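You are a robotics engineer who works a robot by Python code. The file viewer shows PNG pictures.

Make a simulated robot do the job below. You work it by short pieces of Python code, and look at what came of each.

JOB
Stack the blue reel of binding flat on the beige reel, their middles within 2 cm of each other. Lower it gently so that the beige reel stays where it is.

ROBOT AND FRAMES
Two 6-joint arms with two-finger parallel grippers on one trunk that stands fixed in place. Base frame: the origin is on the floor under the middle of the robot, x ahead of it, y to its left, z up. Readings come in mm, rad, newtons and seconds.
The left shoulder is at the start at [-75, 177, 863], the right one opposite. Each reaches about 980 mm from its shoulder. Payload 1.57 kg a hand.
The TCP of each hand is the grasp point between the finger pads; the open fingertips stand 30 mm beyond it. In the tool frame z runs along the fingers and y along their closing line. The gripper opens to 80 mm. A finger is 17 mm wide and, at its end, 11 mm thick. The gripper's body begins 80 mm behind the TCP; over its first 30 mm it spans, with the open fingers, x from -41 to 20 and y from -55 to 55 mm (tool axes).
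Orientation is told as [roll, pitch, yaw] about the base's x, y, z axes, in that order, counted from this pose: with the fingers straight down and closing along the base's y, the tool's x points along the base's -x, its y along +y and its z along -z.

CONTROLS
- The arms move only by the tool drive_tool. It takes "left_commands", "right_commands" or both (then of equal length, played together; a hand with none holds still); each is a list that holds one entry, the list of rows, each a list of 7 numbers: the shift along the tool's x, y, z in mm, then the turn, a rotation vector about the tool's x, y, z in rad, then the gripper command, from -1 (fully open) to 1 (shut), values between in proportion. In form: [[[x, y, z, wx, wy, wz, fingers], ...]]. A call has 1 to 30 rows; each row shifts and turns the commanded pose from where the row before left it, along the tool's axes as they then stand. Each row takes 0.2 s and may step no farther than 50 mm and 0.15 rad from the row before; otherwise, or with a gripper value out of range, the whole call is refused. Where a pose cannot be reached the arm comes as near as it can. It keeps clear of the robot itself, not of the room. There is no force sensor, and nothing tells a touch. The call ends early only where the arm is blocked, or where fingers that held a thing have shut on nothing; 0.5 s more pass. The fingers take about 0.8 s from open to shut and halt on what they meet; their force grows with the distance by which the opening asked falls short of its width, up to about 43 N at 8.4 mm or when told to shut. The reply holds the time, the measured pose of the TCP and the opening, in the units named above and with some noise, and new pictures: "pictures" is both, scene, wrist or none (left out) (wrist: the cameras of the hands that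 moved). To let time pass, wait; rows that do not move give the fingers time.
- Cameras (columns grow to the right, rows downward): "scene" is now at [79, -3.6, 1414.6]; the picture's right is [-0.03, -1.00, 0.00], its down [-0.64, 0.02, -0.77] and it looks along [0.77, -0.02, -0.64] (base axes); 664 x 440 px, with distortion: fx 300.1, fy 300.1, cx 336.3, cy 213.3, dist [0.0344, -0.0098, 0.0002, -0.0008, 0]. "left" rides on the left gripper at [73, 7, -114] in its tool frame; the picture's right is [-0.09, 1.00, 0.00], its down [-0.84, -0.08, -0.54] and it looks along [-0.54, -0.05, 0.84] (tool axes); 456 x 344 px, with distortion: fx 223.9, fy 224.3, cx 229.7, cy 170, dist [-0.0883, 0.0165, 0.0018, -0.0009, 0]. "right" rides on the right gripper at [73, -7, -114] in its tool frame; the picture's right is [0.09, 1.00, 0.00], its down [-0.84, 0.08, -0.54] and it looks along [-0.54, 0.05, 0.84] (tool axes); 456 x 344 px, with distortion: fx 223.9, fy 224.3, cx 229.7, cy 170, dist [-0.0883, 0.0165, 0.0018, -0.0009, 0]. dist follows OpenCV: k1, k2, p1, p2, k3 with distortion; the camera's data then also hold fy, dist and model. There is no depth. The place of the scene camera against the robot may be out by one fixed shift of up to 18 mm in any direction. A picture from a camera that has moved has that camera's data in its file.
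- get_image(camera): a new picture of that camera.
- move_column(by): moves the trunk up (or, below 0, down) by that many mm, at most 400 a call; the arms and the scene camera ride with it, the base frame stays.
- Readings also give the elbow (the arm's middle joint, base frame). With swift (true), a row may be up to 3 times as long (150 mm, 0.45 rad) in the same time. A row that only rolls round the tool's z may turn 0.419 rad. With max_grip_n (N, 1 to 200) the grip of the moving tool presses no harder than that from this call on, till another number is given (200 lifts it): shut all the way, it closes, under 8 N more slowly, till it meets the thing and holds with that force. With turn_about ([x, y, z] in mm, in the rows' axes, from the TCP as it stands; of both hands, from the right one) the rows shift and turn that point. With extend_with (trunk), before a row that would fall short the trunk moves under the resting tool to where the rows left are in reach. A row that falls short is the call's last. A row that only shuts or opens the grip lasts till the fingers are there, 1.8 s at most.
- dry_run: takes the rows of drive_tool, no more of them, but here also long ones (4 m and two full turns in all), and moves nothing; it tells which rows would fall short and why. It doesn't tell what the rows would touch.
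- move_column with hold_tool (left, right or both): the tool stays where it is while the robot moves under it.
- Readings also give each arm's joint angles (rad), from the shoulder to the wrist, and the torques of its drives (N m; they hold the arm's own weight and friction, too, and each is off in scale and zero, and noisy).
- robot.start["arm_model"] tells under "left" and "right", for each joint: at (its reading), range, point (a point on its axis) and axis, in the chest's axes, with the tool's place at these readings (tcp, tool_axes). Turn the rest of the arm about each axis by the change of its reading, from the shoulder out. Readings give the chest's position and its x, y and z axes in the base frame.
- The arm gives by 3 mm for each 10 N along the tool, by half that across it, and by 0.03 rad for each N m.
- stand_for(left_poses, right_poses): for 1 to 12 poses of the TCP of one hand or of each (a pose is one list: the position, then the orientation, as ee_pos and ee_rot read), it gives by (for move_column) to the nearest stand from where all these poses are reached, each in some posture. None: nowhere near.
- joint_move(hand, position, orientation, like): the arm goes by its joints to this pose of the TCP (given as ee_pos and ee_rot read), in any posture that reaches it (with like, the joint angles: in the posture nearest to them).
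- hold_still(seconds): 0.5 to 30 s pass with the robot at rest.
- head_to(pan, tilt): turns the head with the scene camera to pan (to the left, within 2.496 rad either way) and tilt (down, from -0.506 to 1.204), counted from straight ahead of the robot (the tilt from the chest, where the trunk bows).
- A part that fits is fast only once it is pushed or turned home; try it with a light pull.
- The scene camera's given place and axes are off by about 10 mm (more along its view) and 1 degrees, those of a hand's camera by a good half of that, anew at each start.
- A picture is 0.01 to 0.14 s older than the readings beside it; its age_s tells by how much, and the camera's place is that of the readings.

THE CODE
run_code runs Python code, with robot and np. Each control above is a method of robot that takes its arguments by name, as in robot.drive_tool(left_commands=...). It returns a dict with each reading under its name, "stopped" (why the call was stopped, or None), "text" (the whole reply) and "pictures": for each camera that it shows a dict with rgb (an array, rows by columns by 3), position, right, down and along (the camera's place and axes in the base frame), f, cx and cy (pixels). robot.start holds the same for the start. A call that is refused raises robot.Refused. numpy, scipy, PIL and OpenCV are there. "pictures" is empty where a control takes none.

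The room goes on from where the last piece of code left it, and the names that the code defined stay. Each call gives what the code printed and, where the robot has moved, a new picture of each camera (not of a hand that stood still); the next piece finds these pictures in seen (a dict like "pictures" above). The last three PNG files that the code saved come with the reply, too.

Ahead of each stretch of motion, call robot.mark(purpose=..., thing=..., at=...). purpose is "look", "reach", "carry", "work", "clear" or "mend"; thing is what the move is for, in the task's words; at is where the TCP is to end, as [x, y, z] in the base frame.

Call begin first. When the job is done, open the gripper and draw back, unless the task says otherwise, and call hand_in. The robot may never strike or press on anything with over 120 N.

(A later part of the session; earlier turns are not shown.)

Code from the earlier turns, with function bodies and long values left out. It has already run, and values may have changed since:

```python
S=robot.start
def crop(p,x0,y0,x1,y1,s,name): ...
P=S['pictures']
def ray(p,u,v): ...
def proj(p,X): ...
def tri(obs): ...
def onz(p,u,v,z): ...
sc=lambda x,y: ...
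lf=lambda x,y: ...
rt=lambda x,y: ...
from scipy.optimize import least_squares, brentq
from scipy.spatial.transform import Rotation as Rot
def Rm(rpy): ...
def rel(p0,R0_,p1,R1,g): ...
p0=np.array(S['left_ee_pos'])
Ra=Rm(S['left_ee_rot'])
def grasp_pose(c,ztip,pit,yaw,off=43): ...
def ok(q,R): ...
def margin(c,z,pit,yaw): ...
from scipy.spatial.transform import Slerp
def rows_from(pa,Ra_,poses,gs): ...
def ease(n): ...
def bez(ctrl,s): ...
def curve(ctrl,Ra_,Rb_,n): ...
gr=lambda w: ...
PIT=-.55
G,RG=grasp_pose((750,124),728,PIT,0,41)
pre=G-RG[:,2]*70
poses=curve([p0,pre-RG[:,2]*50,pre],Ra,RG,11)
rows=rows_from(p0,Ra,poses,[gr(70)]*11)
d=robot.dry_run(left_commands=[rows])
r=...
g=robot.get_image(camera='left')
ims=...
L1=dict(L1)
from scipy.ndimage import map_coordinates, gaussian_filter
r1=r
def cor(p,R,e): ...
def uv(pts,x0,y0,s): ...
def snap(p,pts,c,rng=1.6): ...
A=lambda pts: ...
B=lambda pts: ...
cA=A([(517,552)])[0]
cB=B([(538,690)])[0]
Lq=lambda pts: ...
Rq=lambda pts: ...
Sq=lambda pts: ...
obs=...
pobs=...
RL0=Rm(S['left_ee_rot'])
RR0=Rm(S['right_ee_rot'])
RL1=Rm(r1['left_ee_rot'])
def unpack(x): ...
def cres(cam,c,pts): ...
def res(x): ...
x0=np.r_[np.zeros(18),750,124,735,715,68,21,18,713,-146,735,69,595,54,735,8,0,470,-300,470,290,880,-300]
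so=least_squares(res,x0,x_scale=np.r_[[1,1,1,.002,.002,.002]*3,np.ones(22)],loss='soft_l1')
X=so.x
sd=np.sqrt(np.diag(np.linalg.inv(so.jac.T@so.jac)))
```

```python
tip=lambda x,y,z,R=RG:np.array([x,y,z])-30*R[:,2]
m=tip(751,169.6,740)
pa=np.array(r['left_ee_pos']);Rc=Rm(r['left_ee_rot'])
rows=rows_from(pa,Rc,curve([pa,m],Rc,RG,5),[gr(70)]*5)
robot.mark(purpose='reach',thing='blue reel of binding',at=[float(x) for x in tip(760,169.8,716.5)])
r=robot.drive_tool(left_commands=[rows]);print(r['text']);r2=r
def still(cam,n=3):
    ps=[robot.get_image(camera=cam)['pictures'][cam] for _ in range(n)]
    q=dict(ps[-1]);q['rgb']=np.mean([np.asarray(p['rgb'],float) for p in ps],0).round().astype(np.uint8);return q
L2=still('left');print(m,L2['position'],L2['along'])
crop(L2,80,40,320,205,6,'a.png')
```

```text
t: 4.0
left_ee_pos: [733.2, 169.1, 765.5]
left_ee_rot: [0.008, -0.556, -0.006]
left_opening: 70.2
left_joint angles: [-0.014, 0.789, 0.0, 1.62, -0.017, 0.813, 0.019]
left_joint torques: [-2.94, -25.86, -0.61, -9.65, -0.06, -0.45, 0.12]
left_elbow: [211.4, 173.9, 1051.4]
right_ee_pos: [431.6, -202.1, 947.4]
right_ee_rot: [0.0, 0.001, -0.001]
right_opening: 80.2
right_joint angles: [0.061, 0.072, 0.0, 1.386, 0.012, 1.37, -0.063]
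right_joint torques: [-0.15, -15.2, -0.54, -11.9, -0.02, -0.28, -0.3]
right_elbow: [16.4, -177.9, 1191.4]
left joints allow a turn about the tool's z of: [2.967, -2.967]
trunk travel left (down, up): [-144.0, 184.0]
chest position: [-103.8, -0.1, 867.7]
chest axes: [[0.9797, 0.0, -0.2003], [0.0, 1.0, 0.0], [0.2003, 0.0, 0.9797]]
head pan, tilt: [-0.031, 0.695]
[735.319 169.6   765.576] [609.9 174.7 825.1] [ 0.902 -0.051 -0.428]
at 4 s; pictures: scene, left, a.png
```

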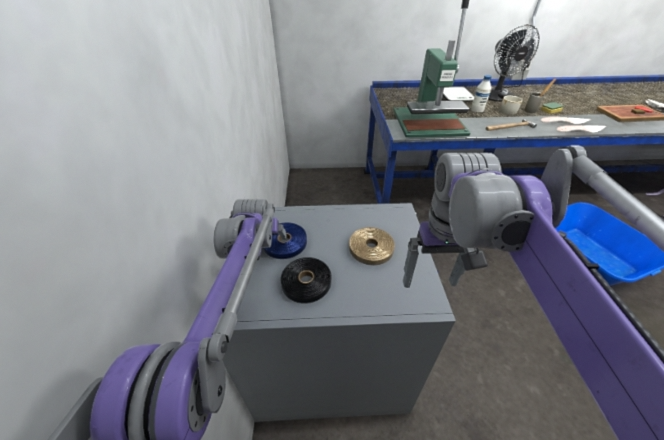

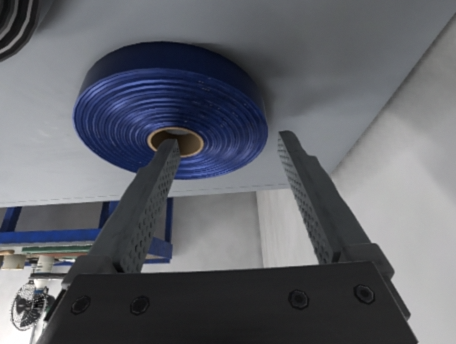

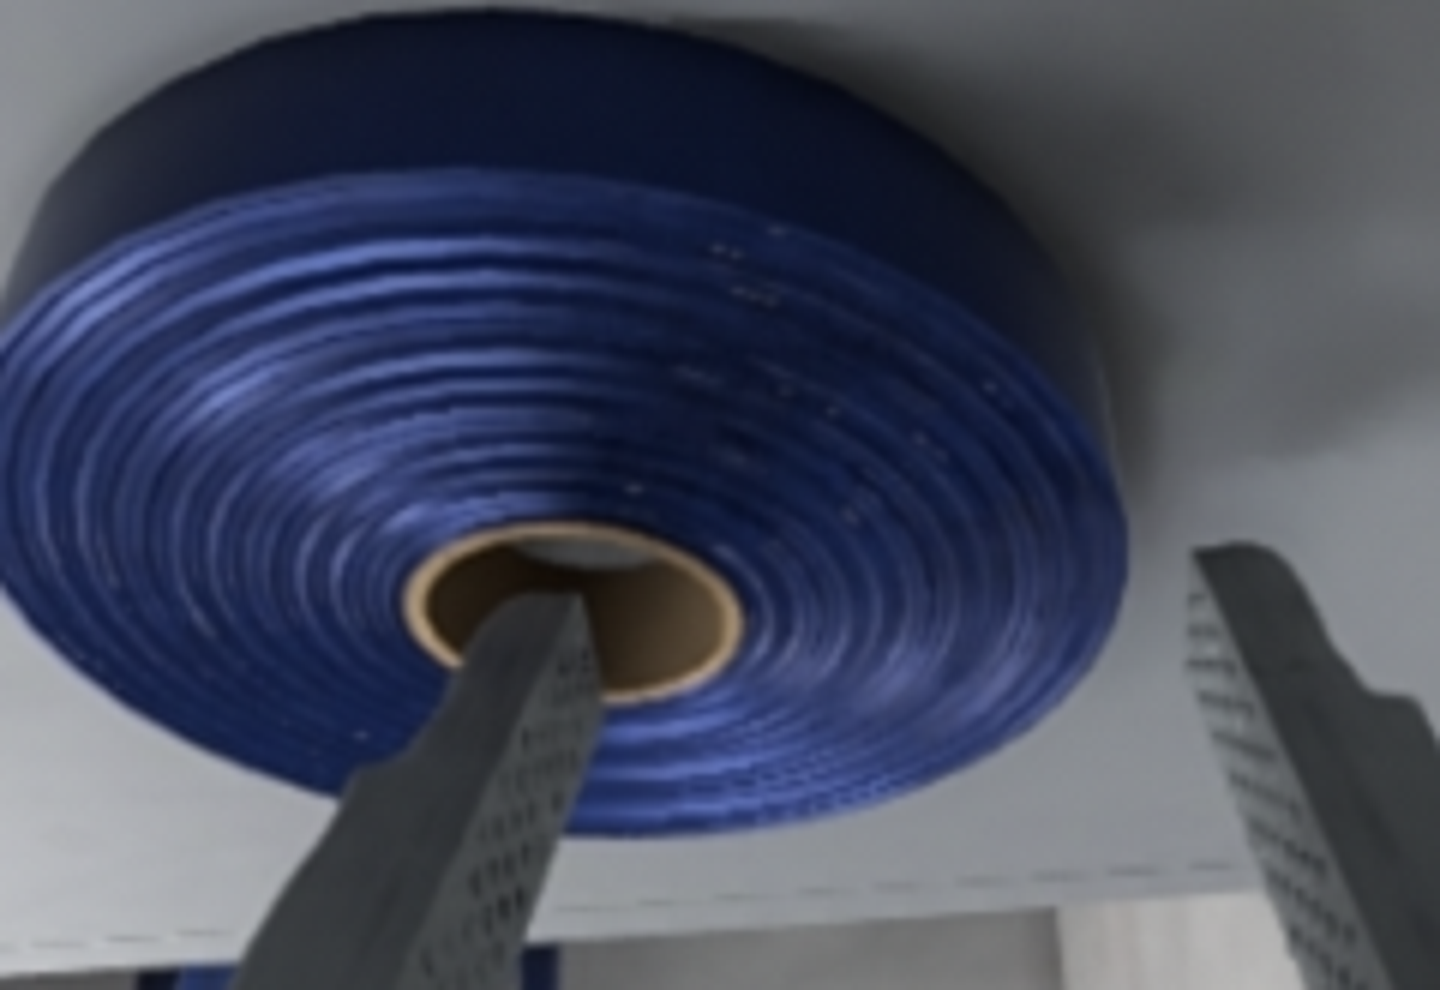

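```python
C=lambda pts:uv(pts,80,40,6);cC=C([(575,610)])[0];RL2=Rm(r2['left_ee_rot'])
obs+=[('L2','bt',snap(L2,C([(100,255),(280,188),(480,168),(700,195),(900,275),(1128,560),(1040,700),(850,803),(650,837),(300,787),(100,683)]),cC)),
('L2','bb',snap(L2,C([(100,132),(270,42),(480,8),(700,40),(900,140)]),cC)),
('L2','bc',snap(L2,C([(403,602),(745,622),(570,519),(620,703)]),cC,.8)),
('L2','bi',snap(L2,C([(427,602),(722,622),(620,689)]),cC,.8))]
_un=unpack
def unpack(x):
    o=_un(x);o[0]['L2']=cor(L2,RL2,x[:6]);return o
def report(so):
    X=so.x;sd=np.sqrt(np.diag(np.linalg.inv(so.jac.T@so.jac)))
    print(X[:18].reshape(3,6));print([(n,float(round(a,1)),float(round(b,1))) for n,a,b in zip('bx,by,bz,tz,br,cr,ir,gx,gy,gz,grr,kx,ky,kz,fw,cz'.split(','),X[18:],sd[18:])])
xs=np.r_[[1,1,1,.002,.002,.002]*3,np.ones(22)]
so=least_squares(res,X,x_scale=xs,loss='soft_l1');X=so.x;report(so);print(res(X).round(1))
# left camera only
o_,p_=obs,pobs
obs=[o for o in o_ if o[0][0]=='L'];pobs=[]
s2=least_squares(lambda x:np.r_[res(x),(x[18:]-X[18:])/200],X,x_scale=xs,loss='soft_l1');report(s2)
obs,pobs=o_,p_
S2=still('scene');crop(S2,250,205,330,270,12,'a.png')
cams=unpack(X)[0]
T=np.array(r2['left_ee_pos'])+np.array([[8,-35,30],[8,-45,30],[-8,-35,30],[-8,-45,30]])@RL2.T
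print(T,(proj(cams['S'],T)-[249.5,204.5])*12)
```

```text
[[-2.204  1.25   2.277 -0.002  0.004 -0.009]
 [-5.615  4.927  9.831  0.001 -0.005  0.002]
 [ 0.682 -3.558 -8.499  0.006  0.017 -0.015]]
[('bx', 754.7, 1.3), ('by', 128.6, 0.5), ('bz', 729.9, 1.0), ('tz', 708.4, 1.1), ('br', 69.4, 0.4), ('cr', 21.2, 0.2), ('ir', 18.7, 0.3), ('gx', 717.3, 1.5), ('gy', -142.6, 1.0), ('gz', 730.2, 1.2), ('grr', 68.8, 0.6), ('kx', 599.4, 1.4), ('ky', 56.3, 0.9), ('kz', 729.6, 1.7), ('fw', 7.6, 0.4), ('cz', 0.5, 0.3)]
[-1.2  0.1 -0.4 -0.4 -0.4  0.4  0.   0.   0.  -0.4  0.7  0.4 -0.5 -0.4 -0.5  0.3  0.2 -0.9  0.1  0.9  0.2 -0.5 -1.   1.3 -0.1  0.7  0.1  0.3 -0.2
  0.3 -0.5  0.3  0.1  0.1  0.1  0.5  0.4 -1.9  0.4 -0.1 -2.9  0.4  0.6  0.3  0.  -0.   0.3 -0.3  0.3  0.2  0.2 -0.3  0.2 -0.3 -0.1  0.2 -0.2  0.2
 -0.  -0.2 -0.  -0.3  0.1  1.8 -2.9 -0.9  0.9  0.3 -0.7  0.7  1.   0.4  0.5 -6.3 -0.5  0.  -0.1  0.5 -0.4  0.9 -0.3  0.7 -0.3 -0.1  0.8  0.2  0.3
  0.1 -0.1  0.8 -0.   0.2 -0.5  0.   0.7 -0.1 -0.8 -0.  -0.4 -1.1 -0.2 -0.5 -0.  -0.1 -0.2 -0.  -0.2  0.1  0.5  0.5  1.2  1.2  0.8  1.3  0.8 -1.1
 -1.5 -0.6 -1.9 -0.5 -0.5 -0.7 -0.6 -0.7 -0.2 -0.  -0.4  0.4  0.3  0.7  0.4 -0.6  0.3  0.6 -0.2  0.5 -1.2 -1.4  1.2  2.5  0.1 -0.6  0.2  0.  -0.3
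 -0.6  0.4  1.  -1.   0.4]
[[-2.126  1.295  2.153 -0.001  0.004 -0.009]
 [-6.485  4.373 10.209 -0.001 -0.001 -0.003]
 [-0.    -0.     0.     0.     0.    -0.   ]]
[('bx', 755.1, 1.4), ('by', 128.4, 0.6), ('bz', 729.5, 1.1), ('tz', 707.9, 1.2), ('br', 69.7, 0.5), ('cr', 21.2, 0.2), ('ir', 18.7, 0.3), ('gx', 718.0, 2.2), ('gy', -143.9, 2.2), ('gz', 729.2, 1.8), ('grr', 69.2, 1.1), ('kx', 599.4, 200.0), ('ky', 56.3, 200.0), ('kz', 729.6, 200.0), ('fw', 7.6, 0.3), ('cz', 0.6, 0.3)]
[[742.177 134.287 735.559]
 [742.16  124.287 735.492]
 [755.767 134.205 744.004]
 [755.749 124.205 743.936]] [[388.361 415.19 ]
 [427.253 413.902]
 [389.388 354.984]
 [428.079 353.735]]
at 4 s; pictures: a.png
```

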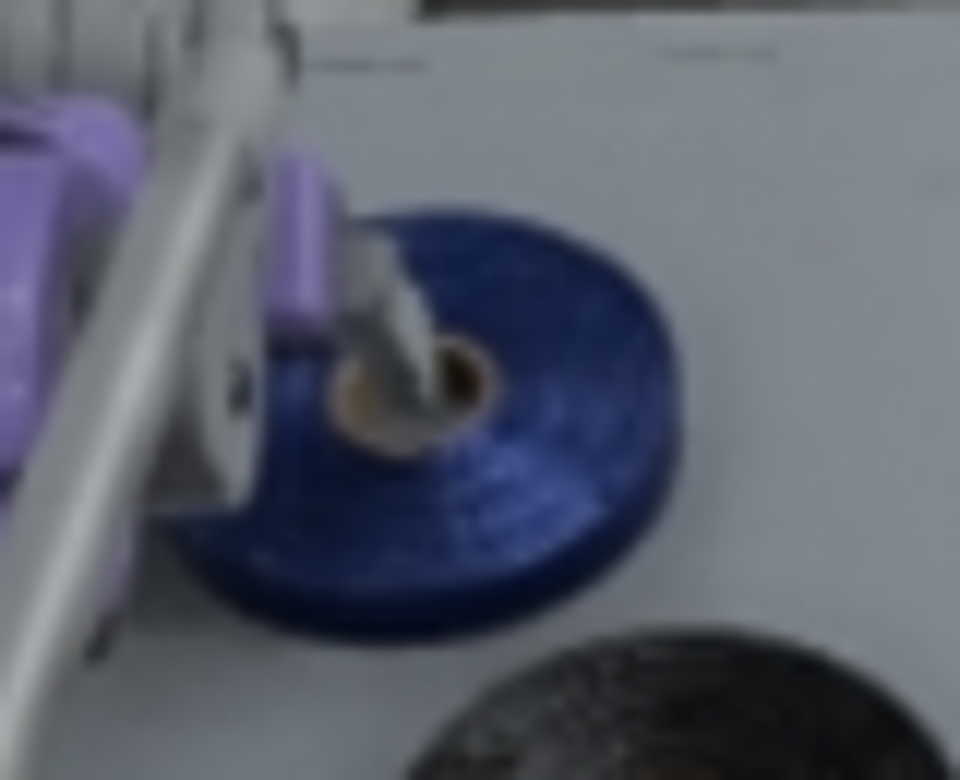

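```python
def integ(p,R,rows):
    p=np.array(p,float)
    for w in rows: p=p+R@np.array(w[:3]);R=R@Rot.from_rotvec(w[3:6]).as_matrix()
    return p,R
cp,cR=integ(pre,RG,rows);print('cmd',cp)
def brief(r): print(r['stopped'],r['t'],r['left_ee_pos'],r['left_ee_rot'],r['left_opening'],r['left_joint torques'],r['chest position'])
def go(poses,gs,**k):
    global cp,cR,r
    rows=rows_from(cp,cR,poses,gs)
    r=robot.drive_tool(left_commands=[rows],**k);cp,cR=integ(cp,cR,rows);print('cmd',cp);brief(r);return r
G=tip(760.3,169.9,716.3)
go(curve([cp,G],cR,RG,4),[gr(70)]*4)
if r['stopped'] is None and np.linalg.norm(np.array(r['left_ee_pos'])-G)<3:
    go([(G,RG)],[1],max_grip_n=40)
r3=r;L3=still('left');crop(L3,40,30,340,230,4,'a.png')
```

```text
cmd [733.644 168.937 766.048]
cmd [744.619 169.9   741.876]
None 5.3 [744.6, 169.5, 742.4] [-0.003, -0.548, 0.0] 70.2 [-2.14, -26.68, -0.24, -9.24, 0.05, -0.48, 0.08] [-103.8, -0.1, 867.7]
cmd [744.619 169.9   741.876]
None 6.3 [746.5, 170.2, 741.0] [-0.001, -0.548, 0.0] 56.3 [-2.48, -26.02, -0.34, -9.31, 0.16, -0.58, -0.03] [-103.8, -0.1, 867.7]
at 6 s; pictures: scene, left, a.png
```

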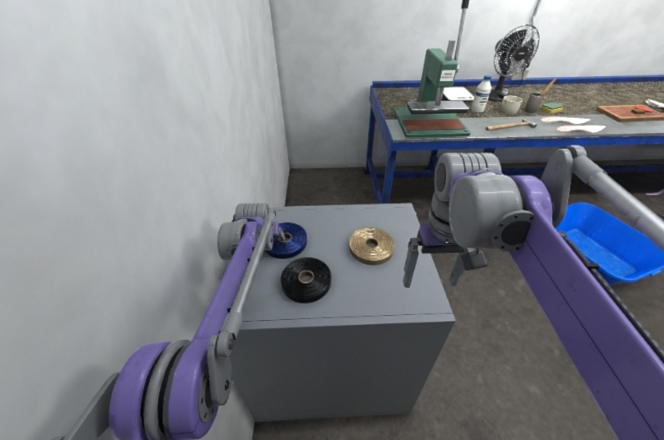

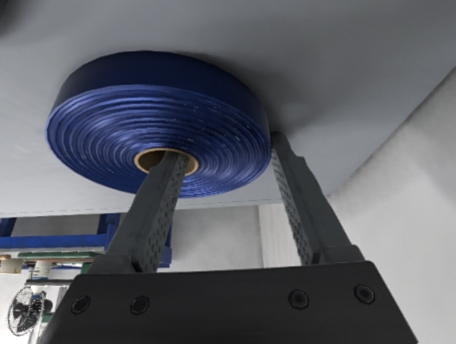

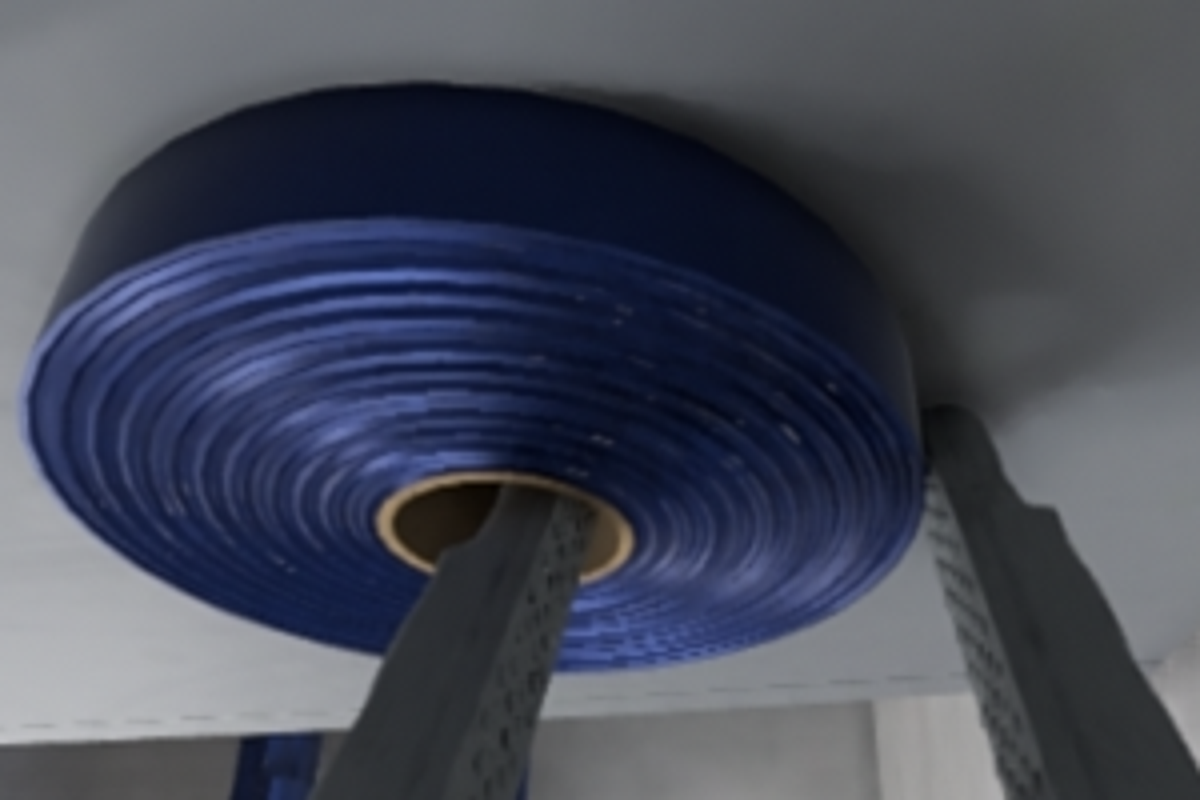

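```python
off=np.array(r3['left_ee_pos'])[:2]-np.array([755.5,128.6])
YAW=-.15
RB=Rm([0,PIT,YAW]);Rz=Rot.from_euler('z',YAW).as_matrix()
D=np.r_[np.array([717.4,-142.8])+Rz[:2,:2]@off,741.3+21.8];print(D)
robot.mark(purpose='carry',thing='blue reel of binding',at=[float(x) for x in D])
up=G+[-2,-20,55]
go(curve([cp,G+[0,0,45],up],cR,RG,5),[1]*5)
r4=r;L4=still('left');crop(L4,40,30,340,230,4,'a.png')
```

```text
[ 714.718 -100.322  763.1  ]
cmd [742.619 149.9   796.876]
None 7.7 [744.2, 148.6, 797.8] [-0.001, -0.548, -0.002] 56.3 [-2.51, -26.39, 0.0, -10.14, 0.14, -0.65, 0.02] [-103.7, -0.1, 867.7]
at 8 s; pictures: scene, left, a.png
```

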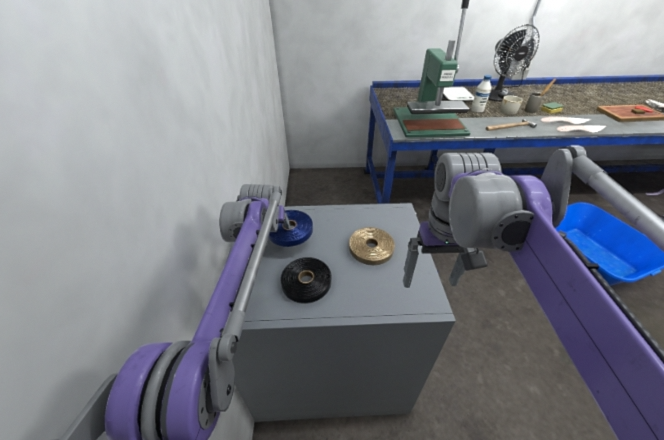

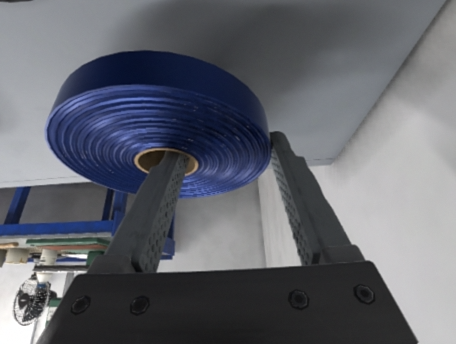

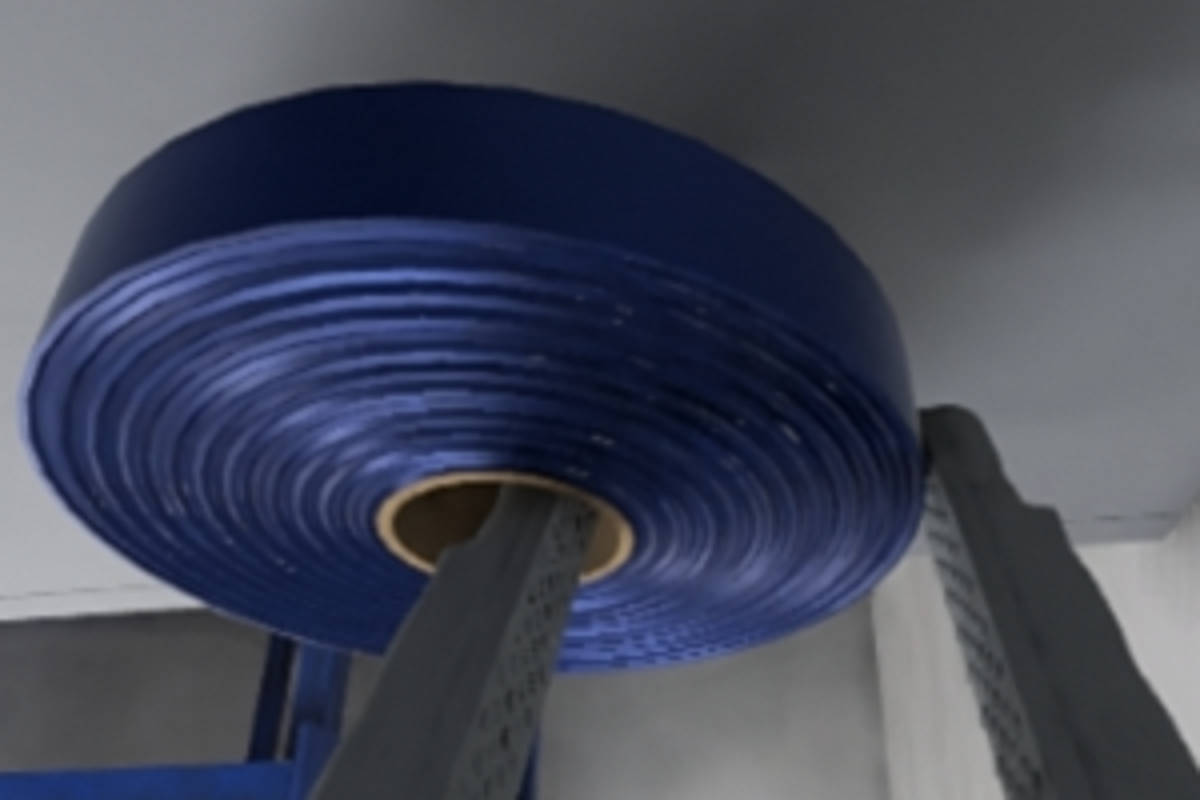

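```python
H=D+[0,0,18]
poses=curve([cp,cp+[-12,-90,8],D+[3,20,45],H],cR,RB,10)
d=robot.dry_run(left_commands=[rows_from(cp,cR,poses+[(D,RB)],[1]*11)]);print(d['text'])
if 'every row' in d['text']:
    go(poses,[1]*10)
    r5=r;L5=still('left');crop(L5,30,0,330,210,4,'a.png');R5=still('right');crop(R5,185,170,305,280,9,'b.png');S5=still('scene');crop(S5,330,205,410,275,12,'c.png')
```

```text
every row is in reach
cmd [ 714.718 -100.322  781.1  ]
None 10.0 [714.3, -99.7, 779.8] [0.003, -0.554, -0.15] 56.0 [-4.66, -26.62, -0.45, -10.54, 0.03, -0.68, 0.07] [-103.7, -0.2, 867.7]
at 10 s; pictures: scene, left, a.png, b.png, c.png
```

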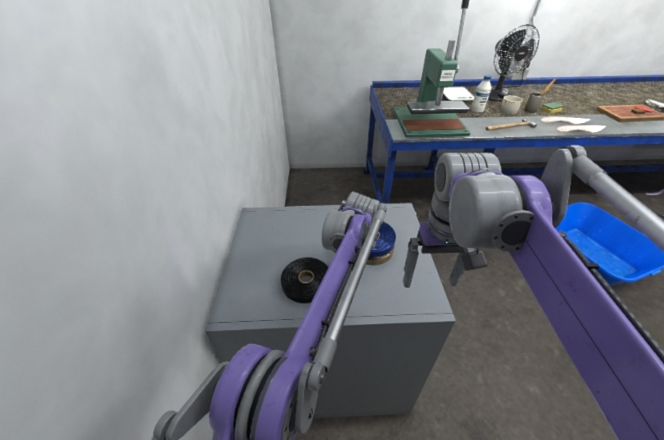

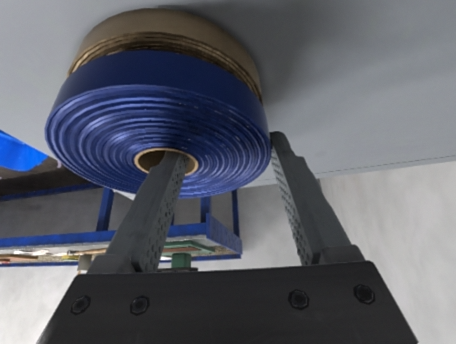

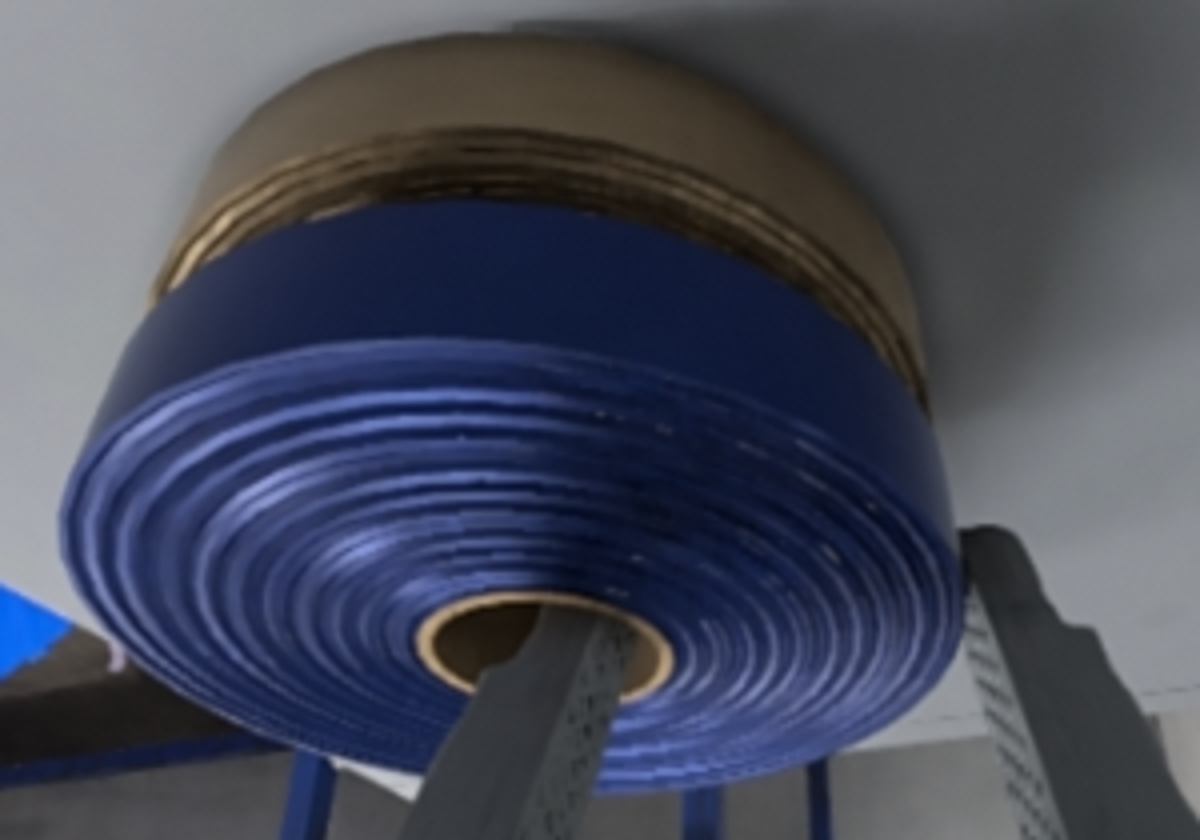

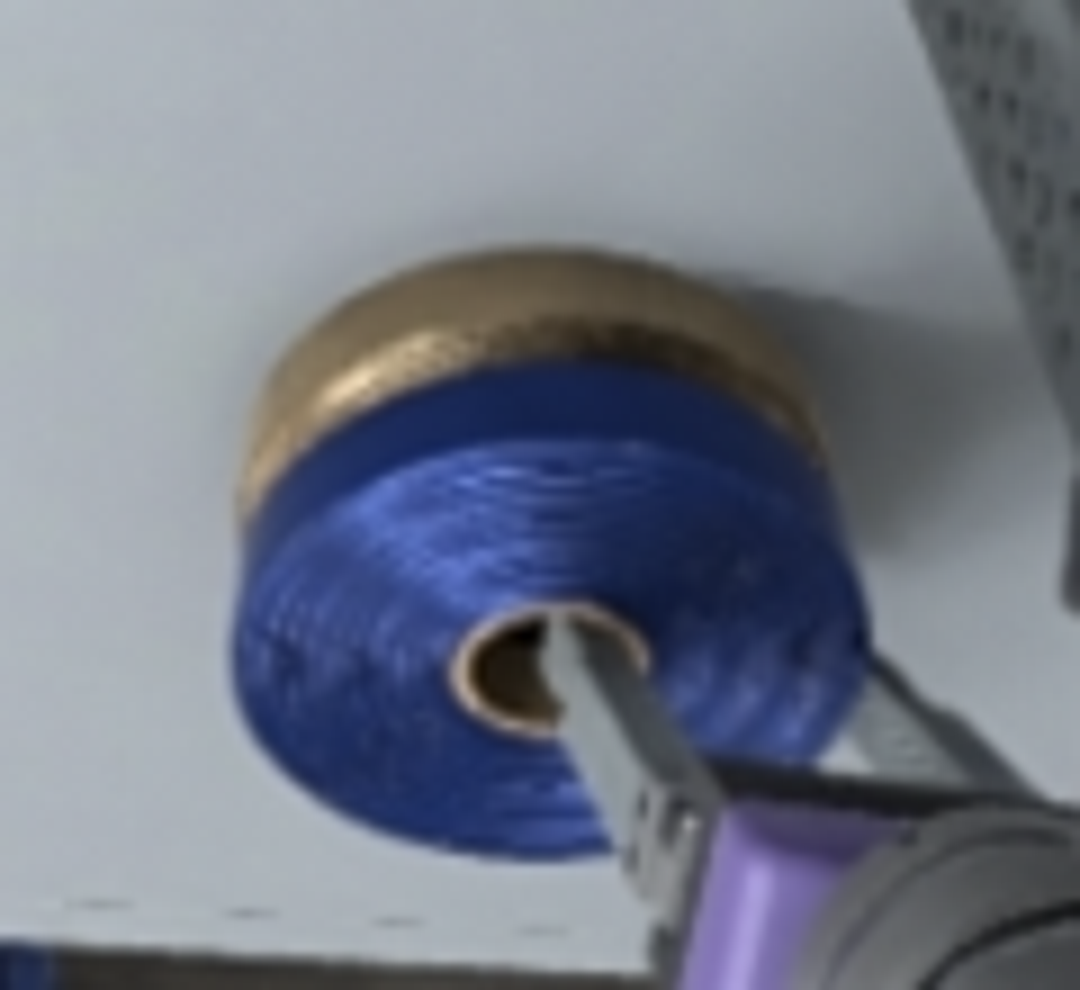

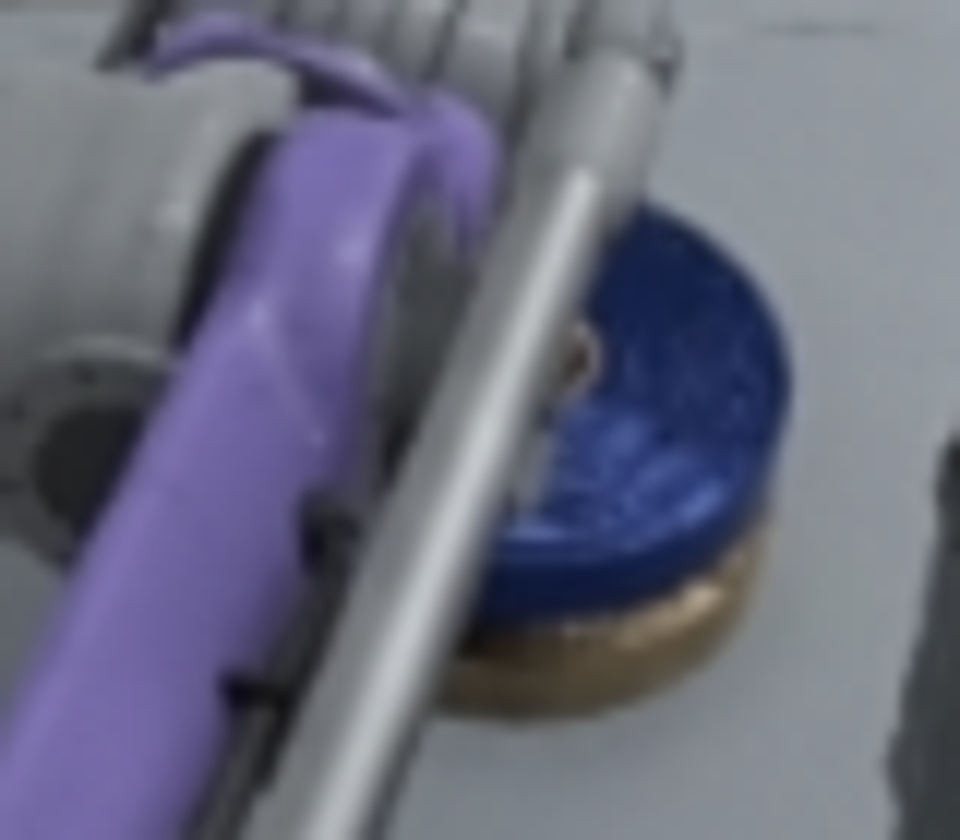

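```python
cL=cor(L5,Rm(r5['left_ee_rot']),X[:6]);cRr=cor(R5,RR0,X[6:12])
E=lambda p:uv(p,30,0,4);F=lambda p:uv(p,185,170,9)
def circfit(cam,pts,z,r0=None):
    Q=np.array([onz(cam,u,v,z)[:2] for u,v in pts])
    s=least_squares(lambda c:np.r_[np.linalg.norm(Q-c[:2],axis=1)-c[2],0 if r0 is None else 10*(c[2]-r0)],[717,-143,69]);return s.x.round(1),np.abs(s.fun).max().round(1)
dz=r5['left_ee_pos'][2]-r3['left_ee_pos'][2]
print('beige bottom L',circfit(cL,E([(250,112),(350,55),(490,33),(650,60),(780,128),(870,215)]),708.4))
print('beige top L',circfit(cL,E([(152,295),(220,200),(330,148),(480,126),(650,152),(780,218),(880,315),(925,395)]),730.2))
print('blue bottom L',circfit(cL,E([(200,267),(310,222),(460,200),(650,226),(800,292)]),708.4+dz))
print('blue top L',circfit(cL,E([(58,525),(150,400),(420,337),(700,385),(880,475),(964,600),(850,748),(650,793),(300,750),(130,645)]),729.9+dz))
print('blue top R',circfit(cRr,F([(232,660),(560,438),(870,640),(540,860),(330,795),(350,490)]),729.9+dz),onz(cRr,*F([(551,668)])[0],730.4+dz))
print('beige bottom R',circfit(cRr,F([(535,245),(350,298),(730,292),(275,375)]),708.4,68.8))
```

```text
beige bottom L (array([ 721.3, -143.5,   70. ]), np.float64(0.2))
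beige top L (array([ 720.5, -143. ,   68.9]), np.float64(0.7))
blue bottom L (array([ 719.3, -141.1,   69. ]), np.float64(0.3))
blue top L (array([ 721.3, -141.7,   70. ]), np.float64(2.1))
blue top R (array([ 715.6, -141.8,   68.9]), np.float64(2.0)) [ 715.504 -142.373  769.2  ]
beige bottom R (array([ 716.7, -142.1,   68.8]), np.float64(0.3))
at 10 s; pictures: none, as the robot has not moved
```

```python
D2=D+[.8,-.8,-.3]
robot.mark(purpose='carry',thing='blue reel of binding',at=[float(x) for x in D2])
a=cp.copy()
go([(a+(D2-a)*s,RB) for s in (.15,.4,.63,.8,.91,.97,1)],[1]*7)
r6=r;L6=still('left');crop(L6,30,0,330,210,4,'a.png');R6=still('right');crop(R6,185,170,305,280,9,'b.png')
```

```text
cmd [ 715.518 -101.122  762.8  ]
None 11.5 [716.2, -100.7, 764.1] [-0.002, -0.549, -0.151] 56.0 [-6.28, -26.05, -0.1, -8.95, 0.47, 0.01, 0.18] [-103.9, 0.0, 867.7]
at 12 s; pictures: scene, left, a.png, b.png
```

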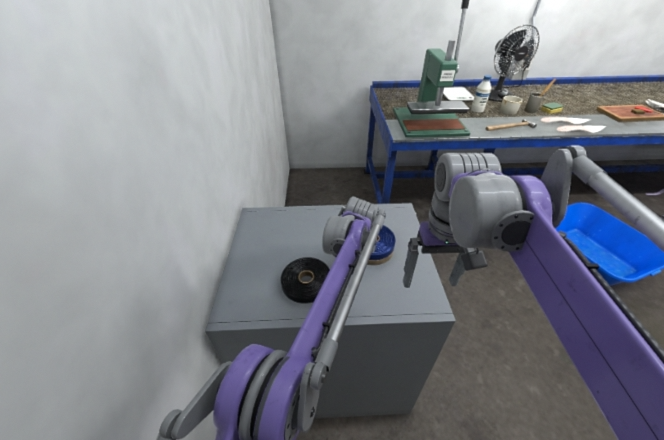

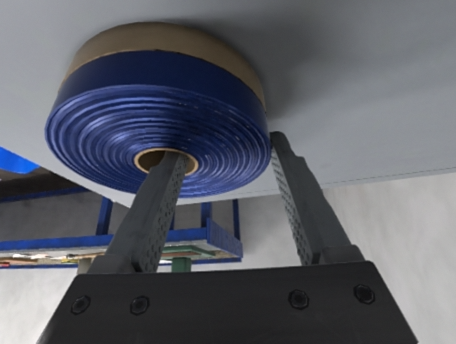

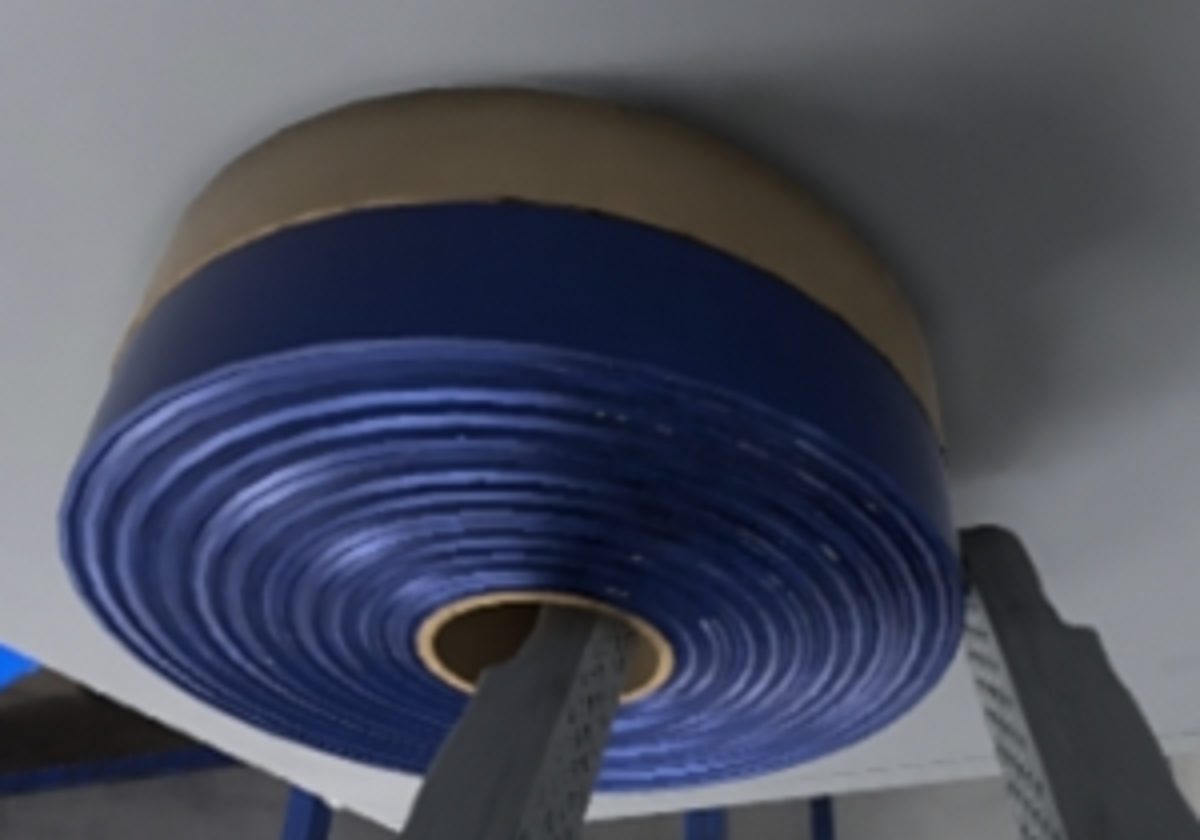

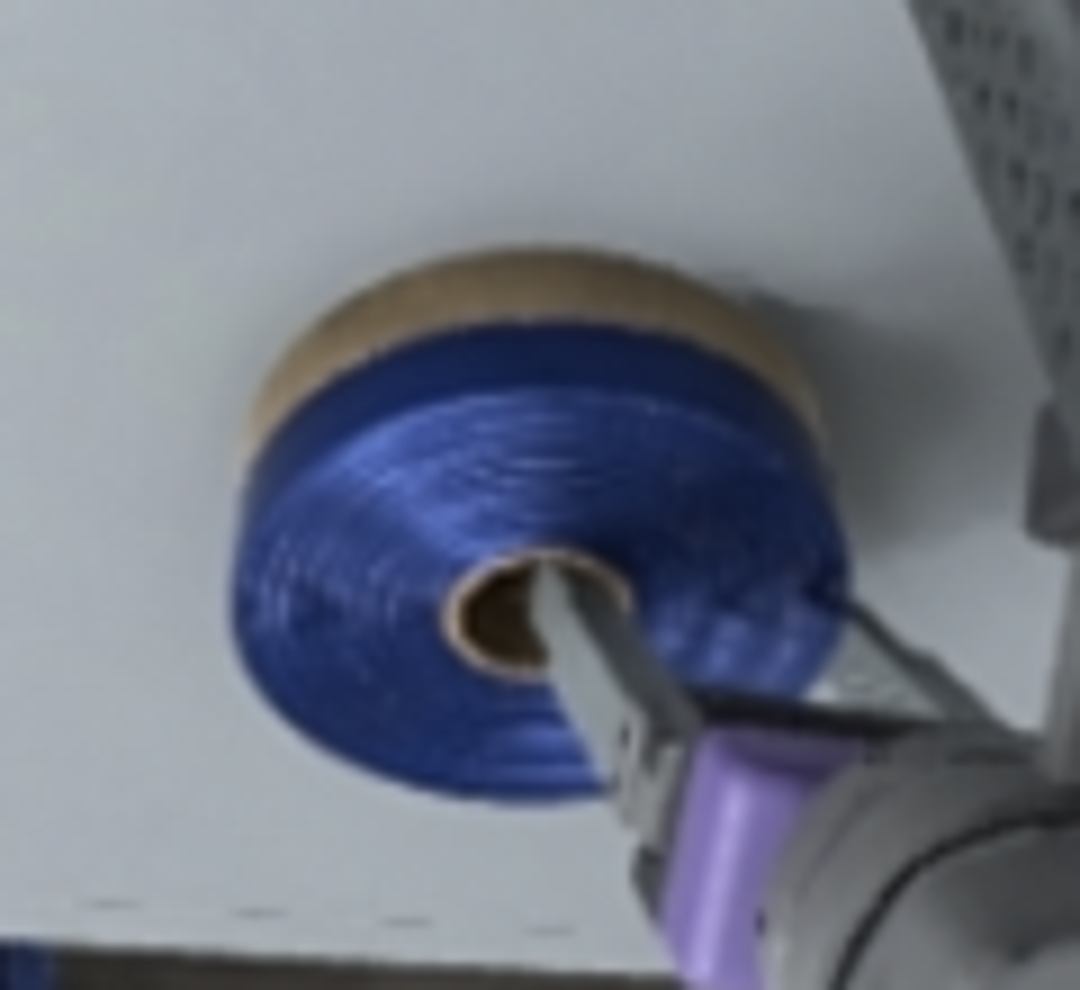

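```python
back=Rz@np.array([-85,0,125.]);end=D2+back
robot.mark(purpose='clear',thing='blue reel of binding',at=[float(x) for x in end])
go([(cp.copy(),cR.copy())],[gr(70)])
if r['stopped'] is None and r['left_opening']>66:
    go(curve([cp,cp+Rz@np.array([-12,0,60.]),end],cR,RB,8),[gr(70)]*5+[-1]*3)
    L7=still('left');R7=still('right');S7=still('scene')
    crop(L7,90,10,290,170,5,'a.png');crop(R7,185,170,305,280,9,'b.png');crop(P['right'],185,170,305,280,9,'c.png')
```

```text
cmd [ 715.518 -101.122  762.8  ]
None 12.3 [718.3, -102.5, 761.6] [-0.002, -0.549, -0.149] 70.4 [-4.28, -26.12, -0.63, -9.95, -0.17, -0.51, 0.01] [-103.9, 0.0, 867.6]
cmd [631.472 -88.42  887.8  ]
None 14.3 [631.5, -88.7, 888.1] [-0.001, -0.549, -0.148] 80.0 [-4.28, -21.53, -0.45, -10.17, -0.16, -0.26, 0.16] [-103.8, -0.1, 867.7]
at 14 s; pictures: scene, left, a.png, b.png, c.png
```

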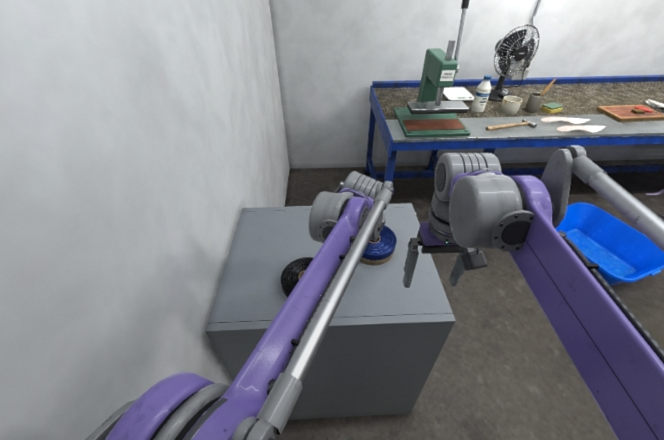

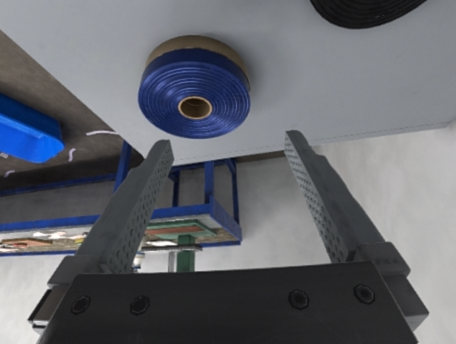

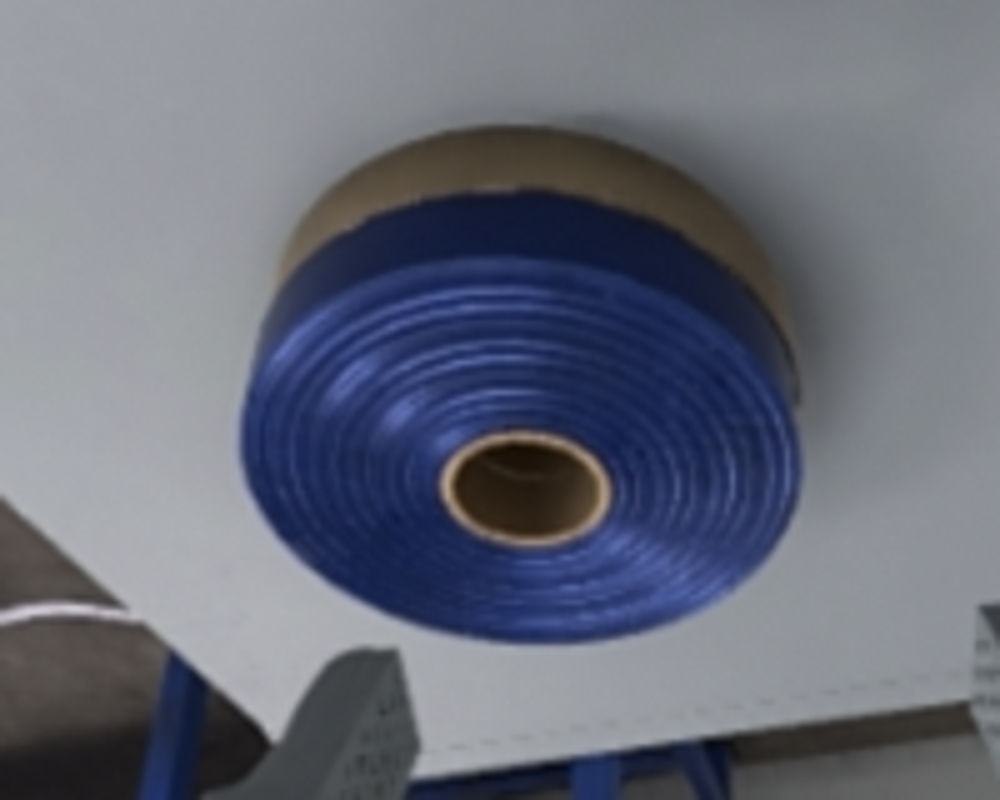

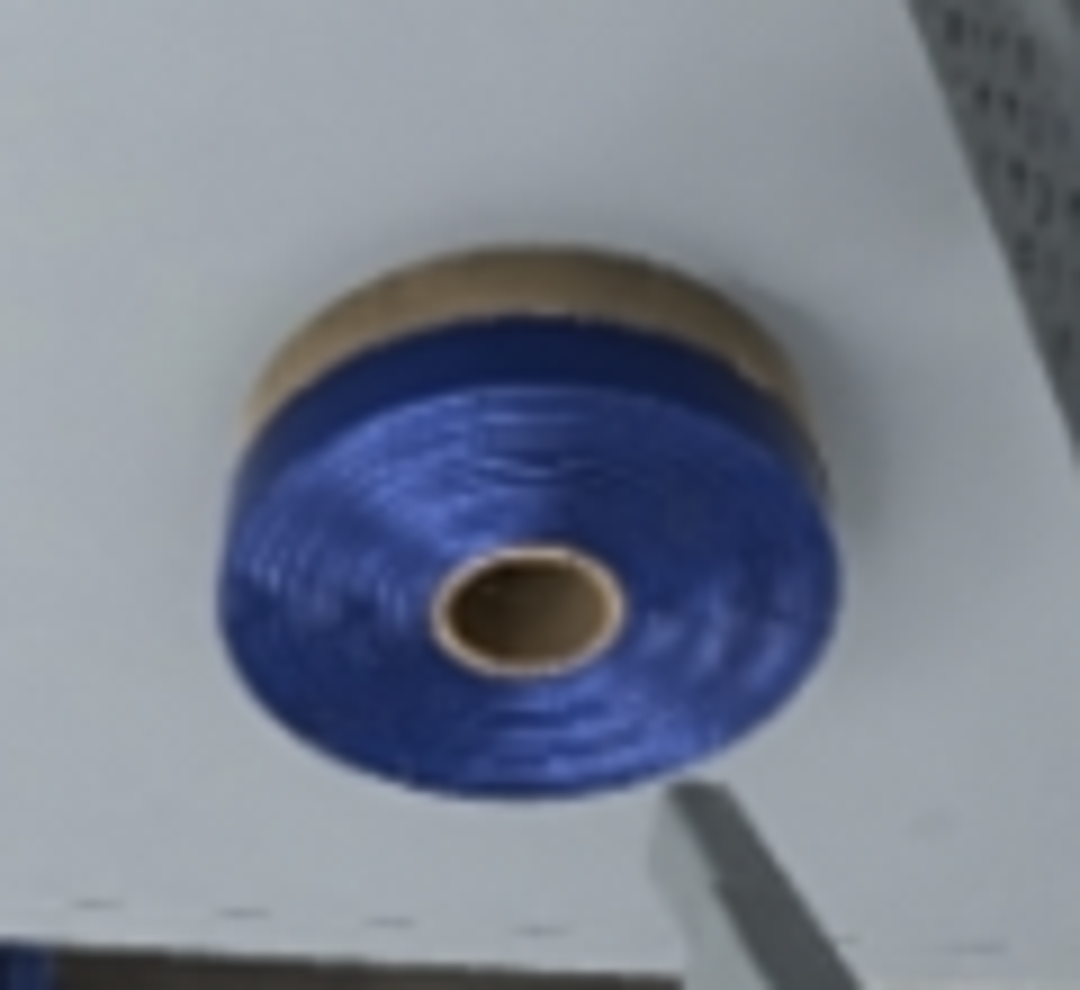

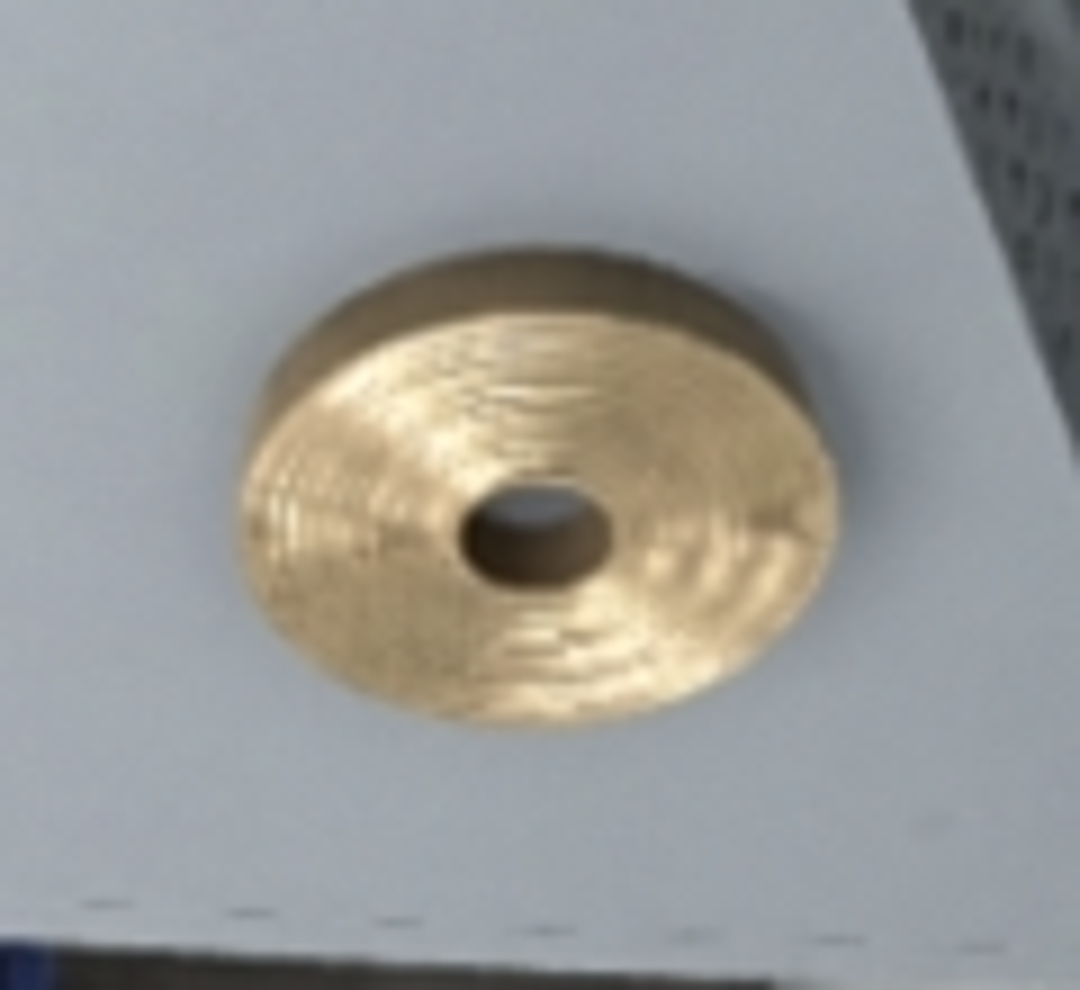

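```python
c7=cor(R7,RR0,X[6:12]);c0=cor(P['right'],RR0,X[6:12])
b=onz(c7,*F([(529,610)])[0],752.2);g_=onz(c0,*F([(536,536)])[0],730.2)
print(b,g_,np.linalg.norm((b-g_)[:2]))
e=F([(535,245),(350,298),(730,292),(275,375)]);cc=F([(536,536)])[0]
print(circfit(c7,snap(R7,e,cc),708.4,68.8),circfit(c0,snap(P['right'],e,cc),708.4,68.8))
```

```text
[ 717.075 -145.944  752.2  ] [ 717.264 -143.234  730.2  ] 2.7160848664628894
(array([ 716.9, -144.5,   68.8]), np.float64(0.1)) (array([ 717.4, -143.4,   68.8]), np.float64(0.1))
at 14 s; pictures: none, as the robot has not moved
```

Request:
hand_in()

```text
Handed in.
```

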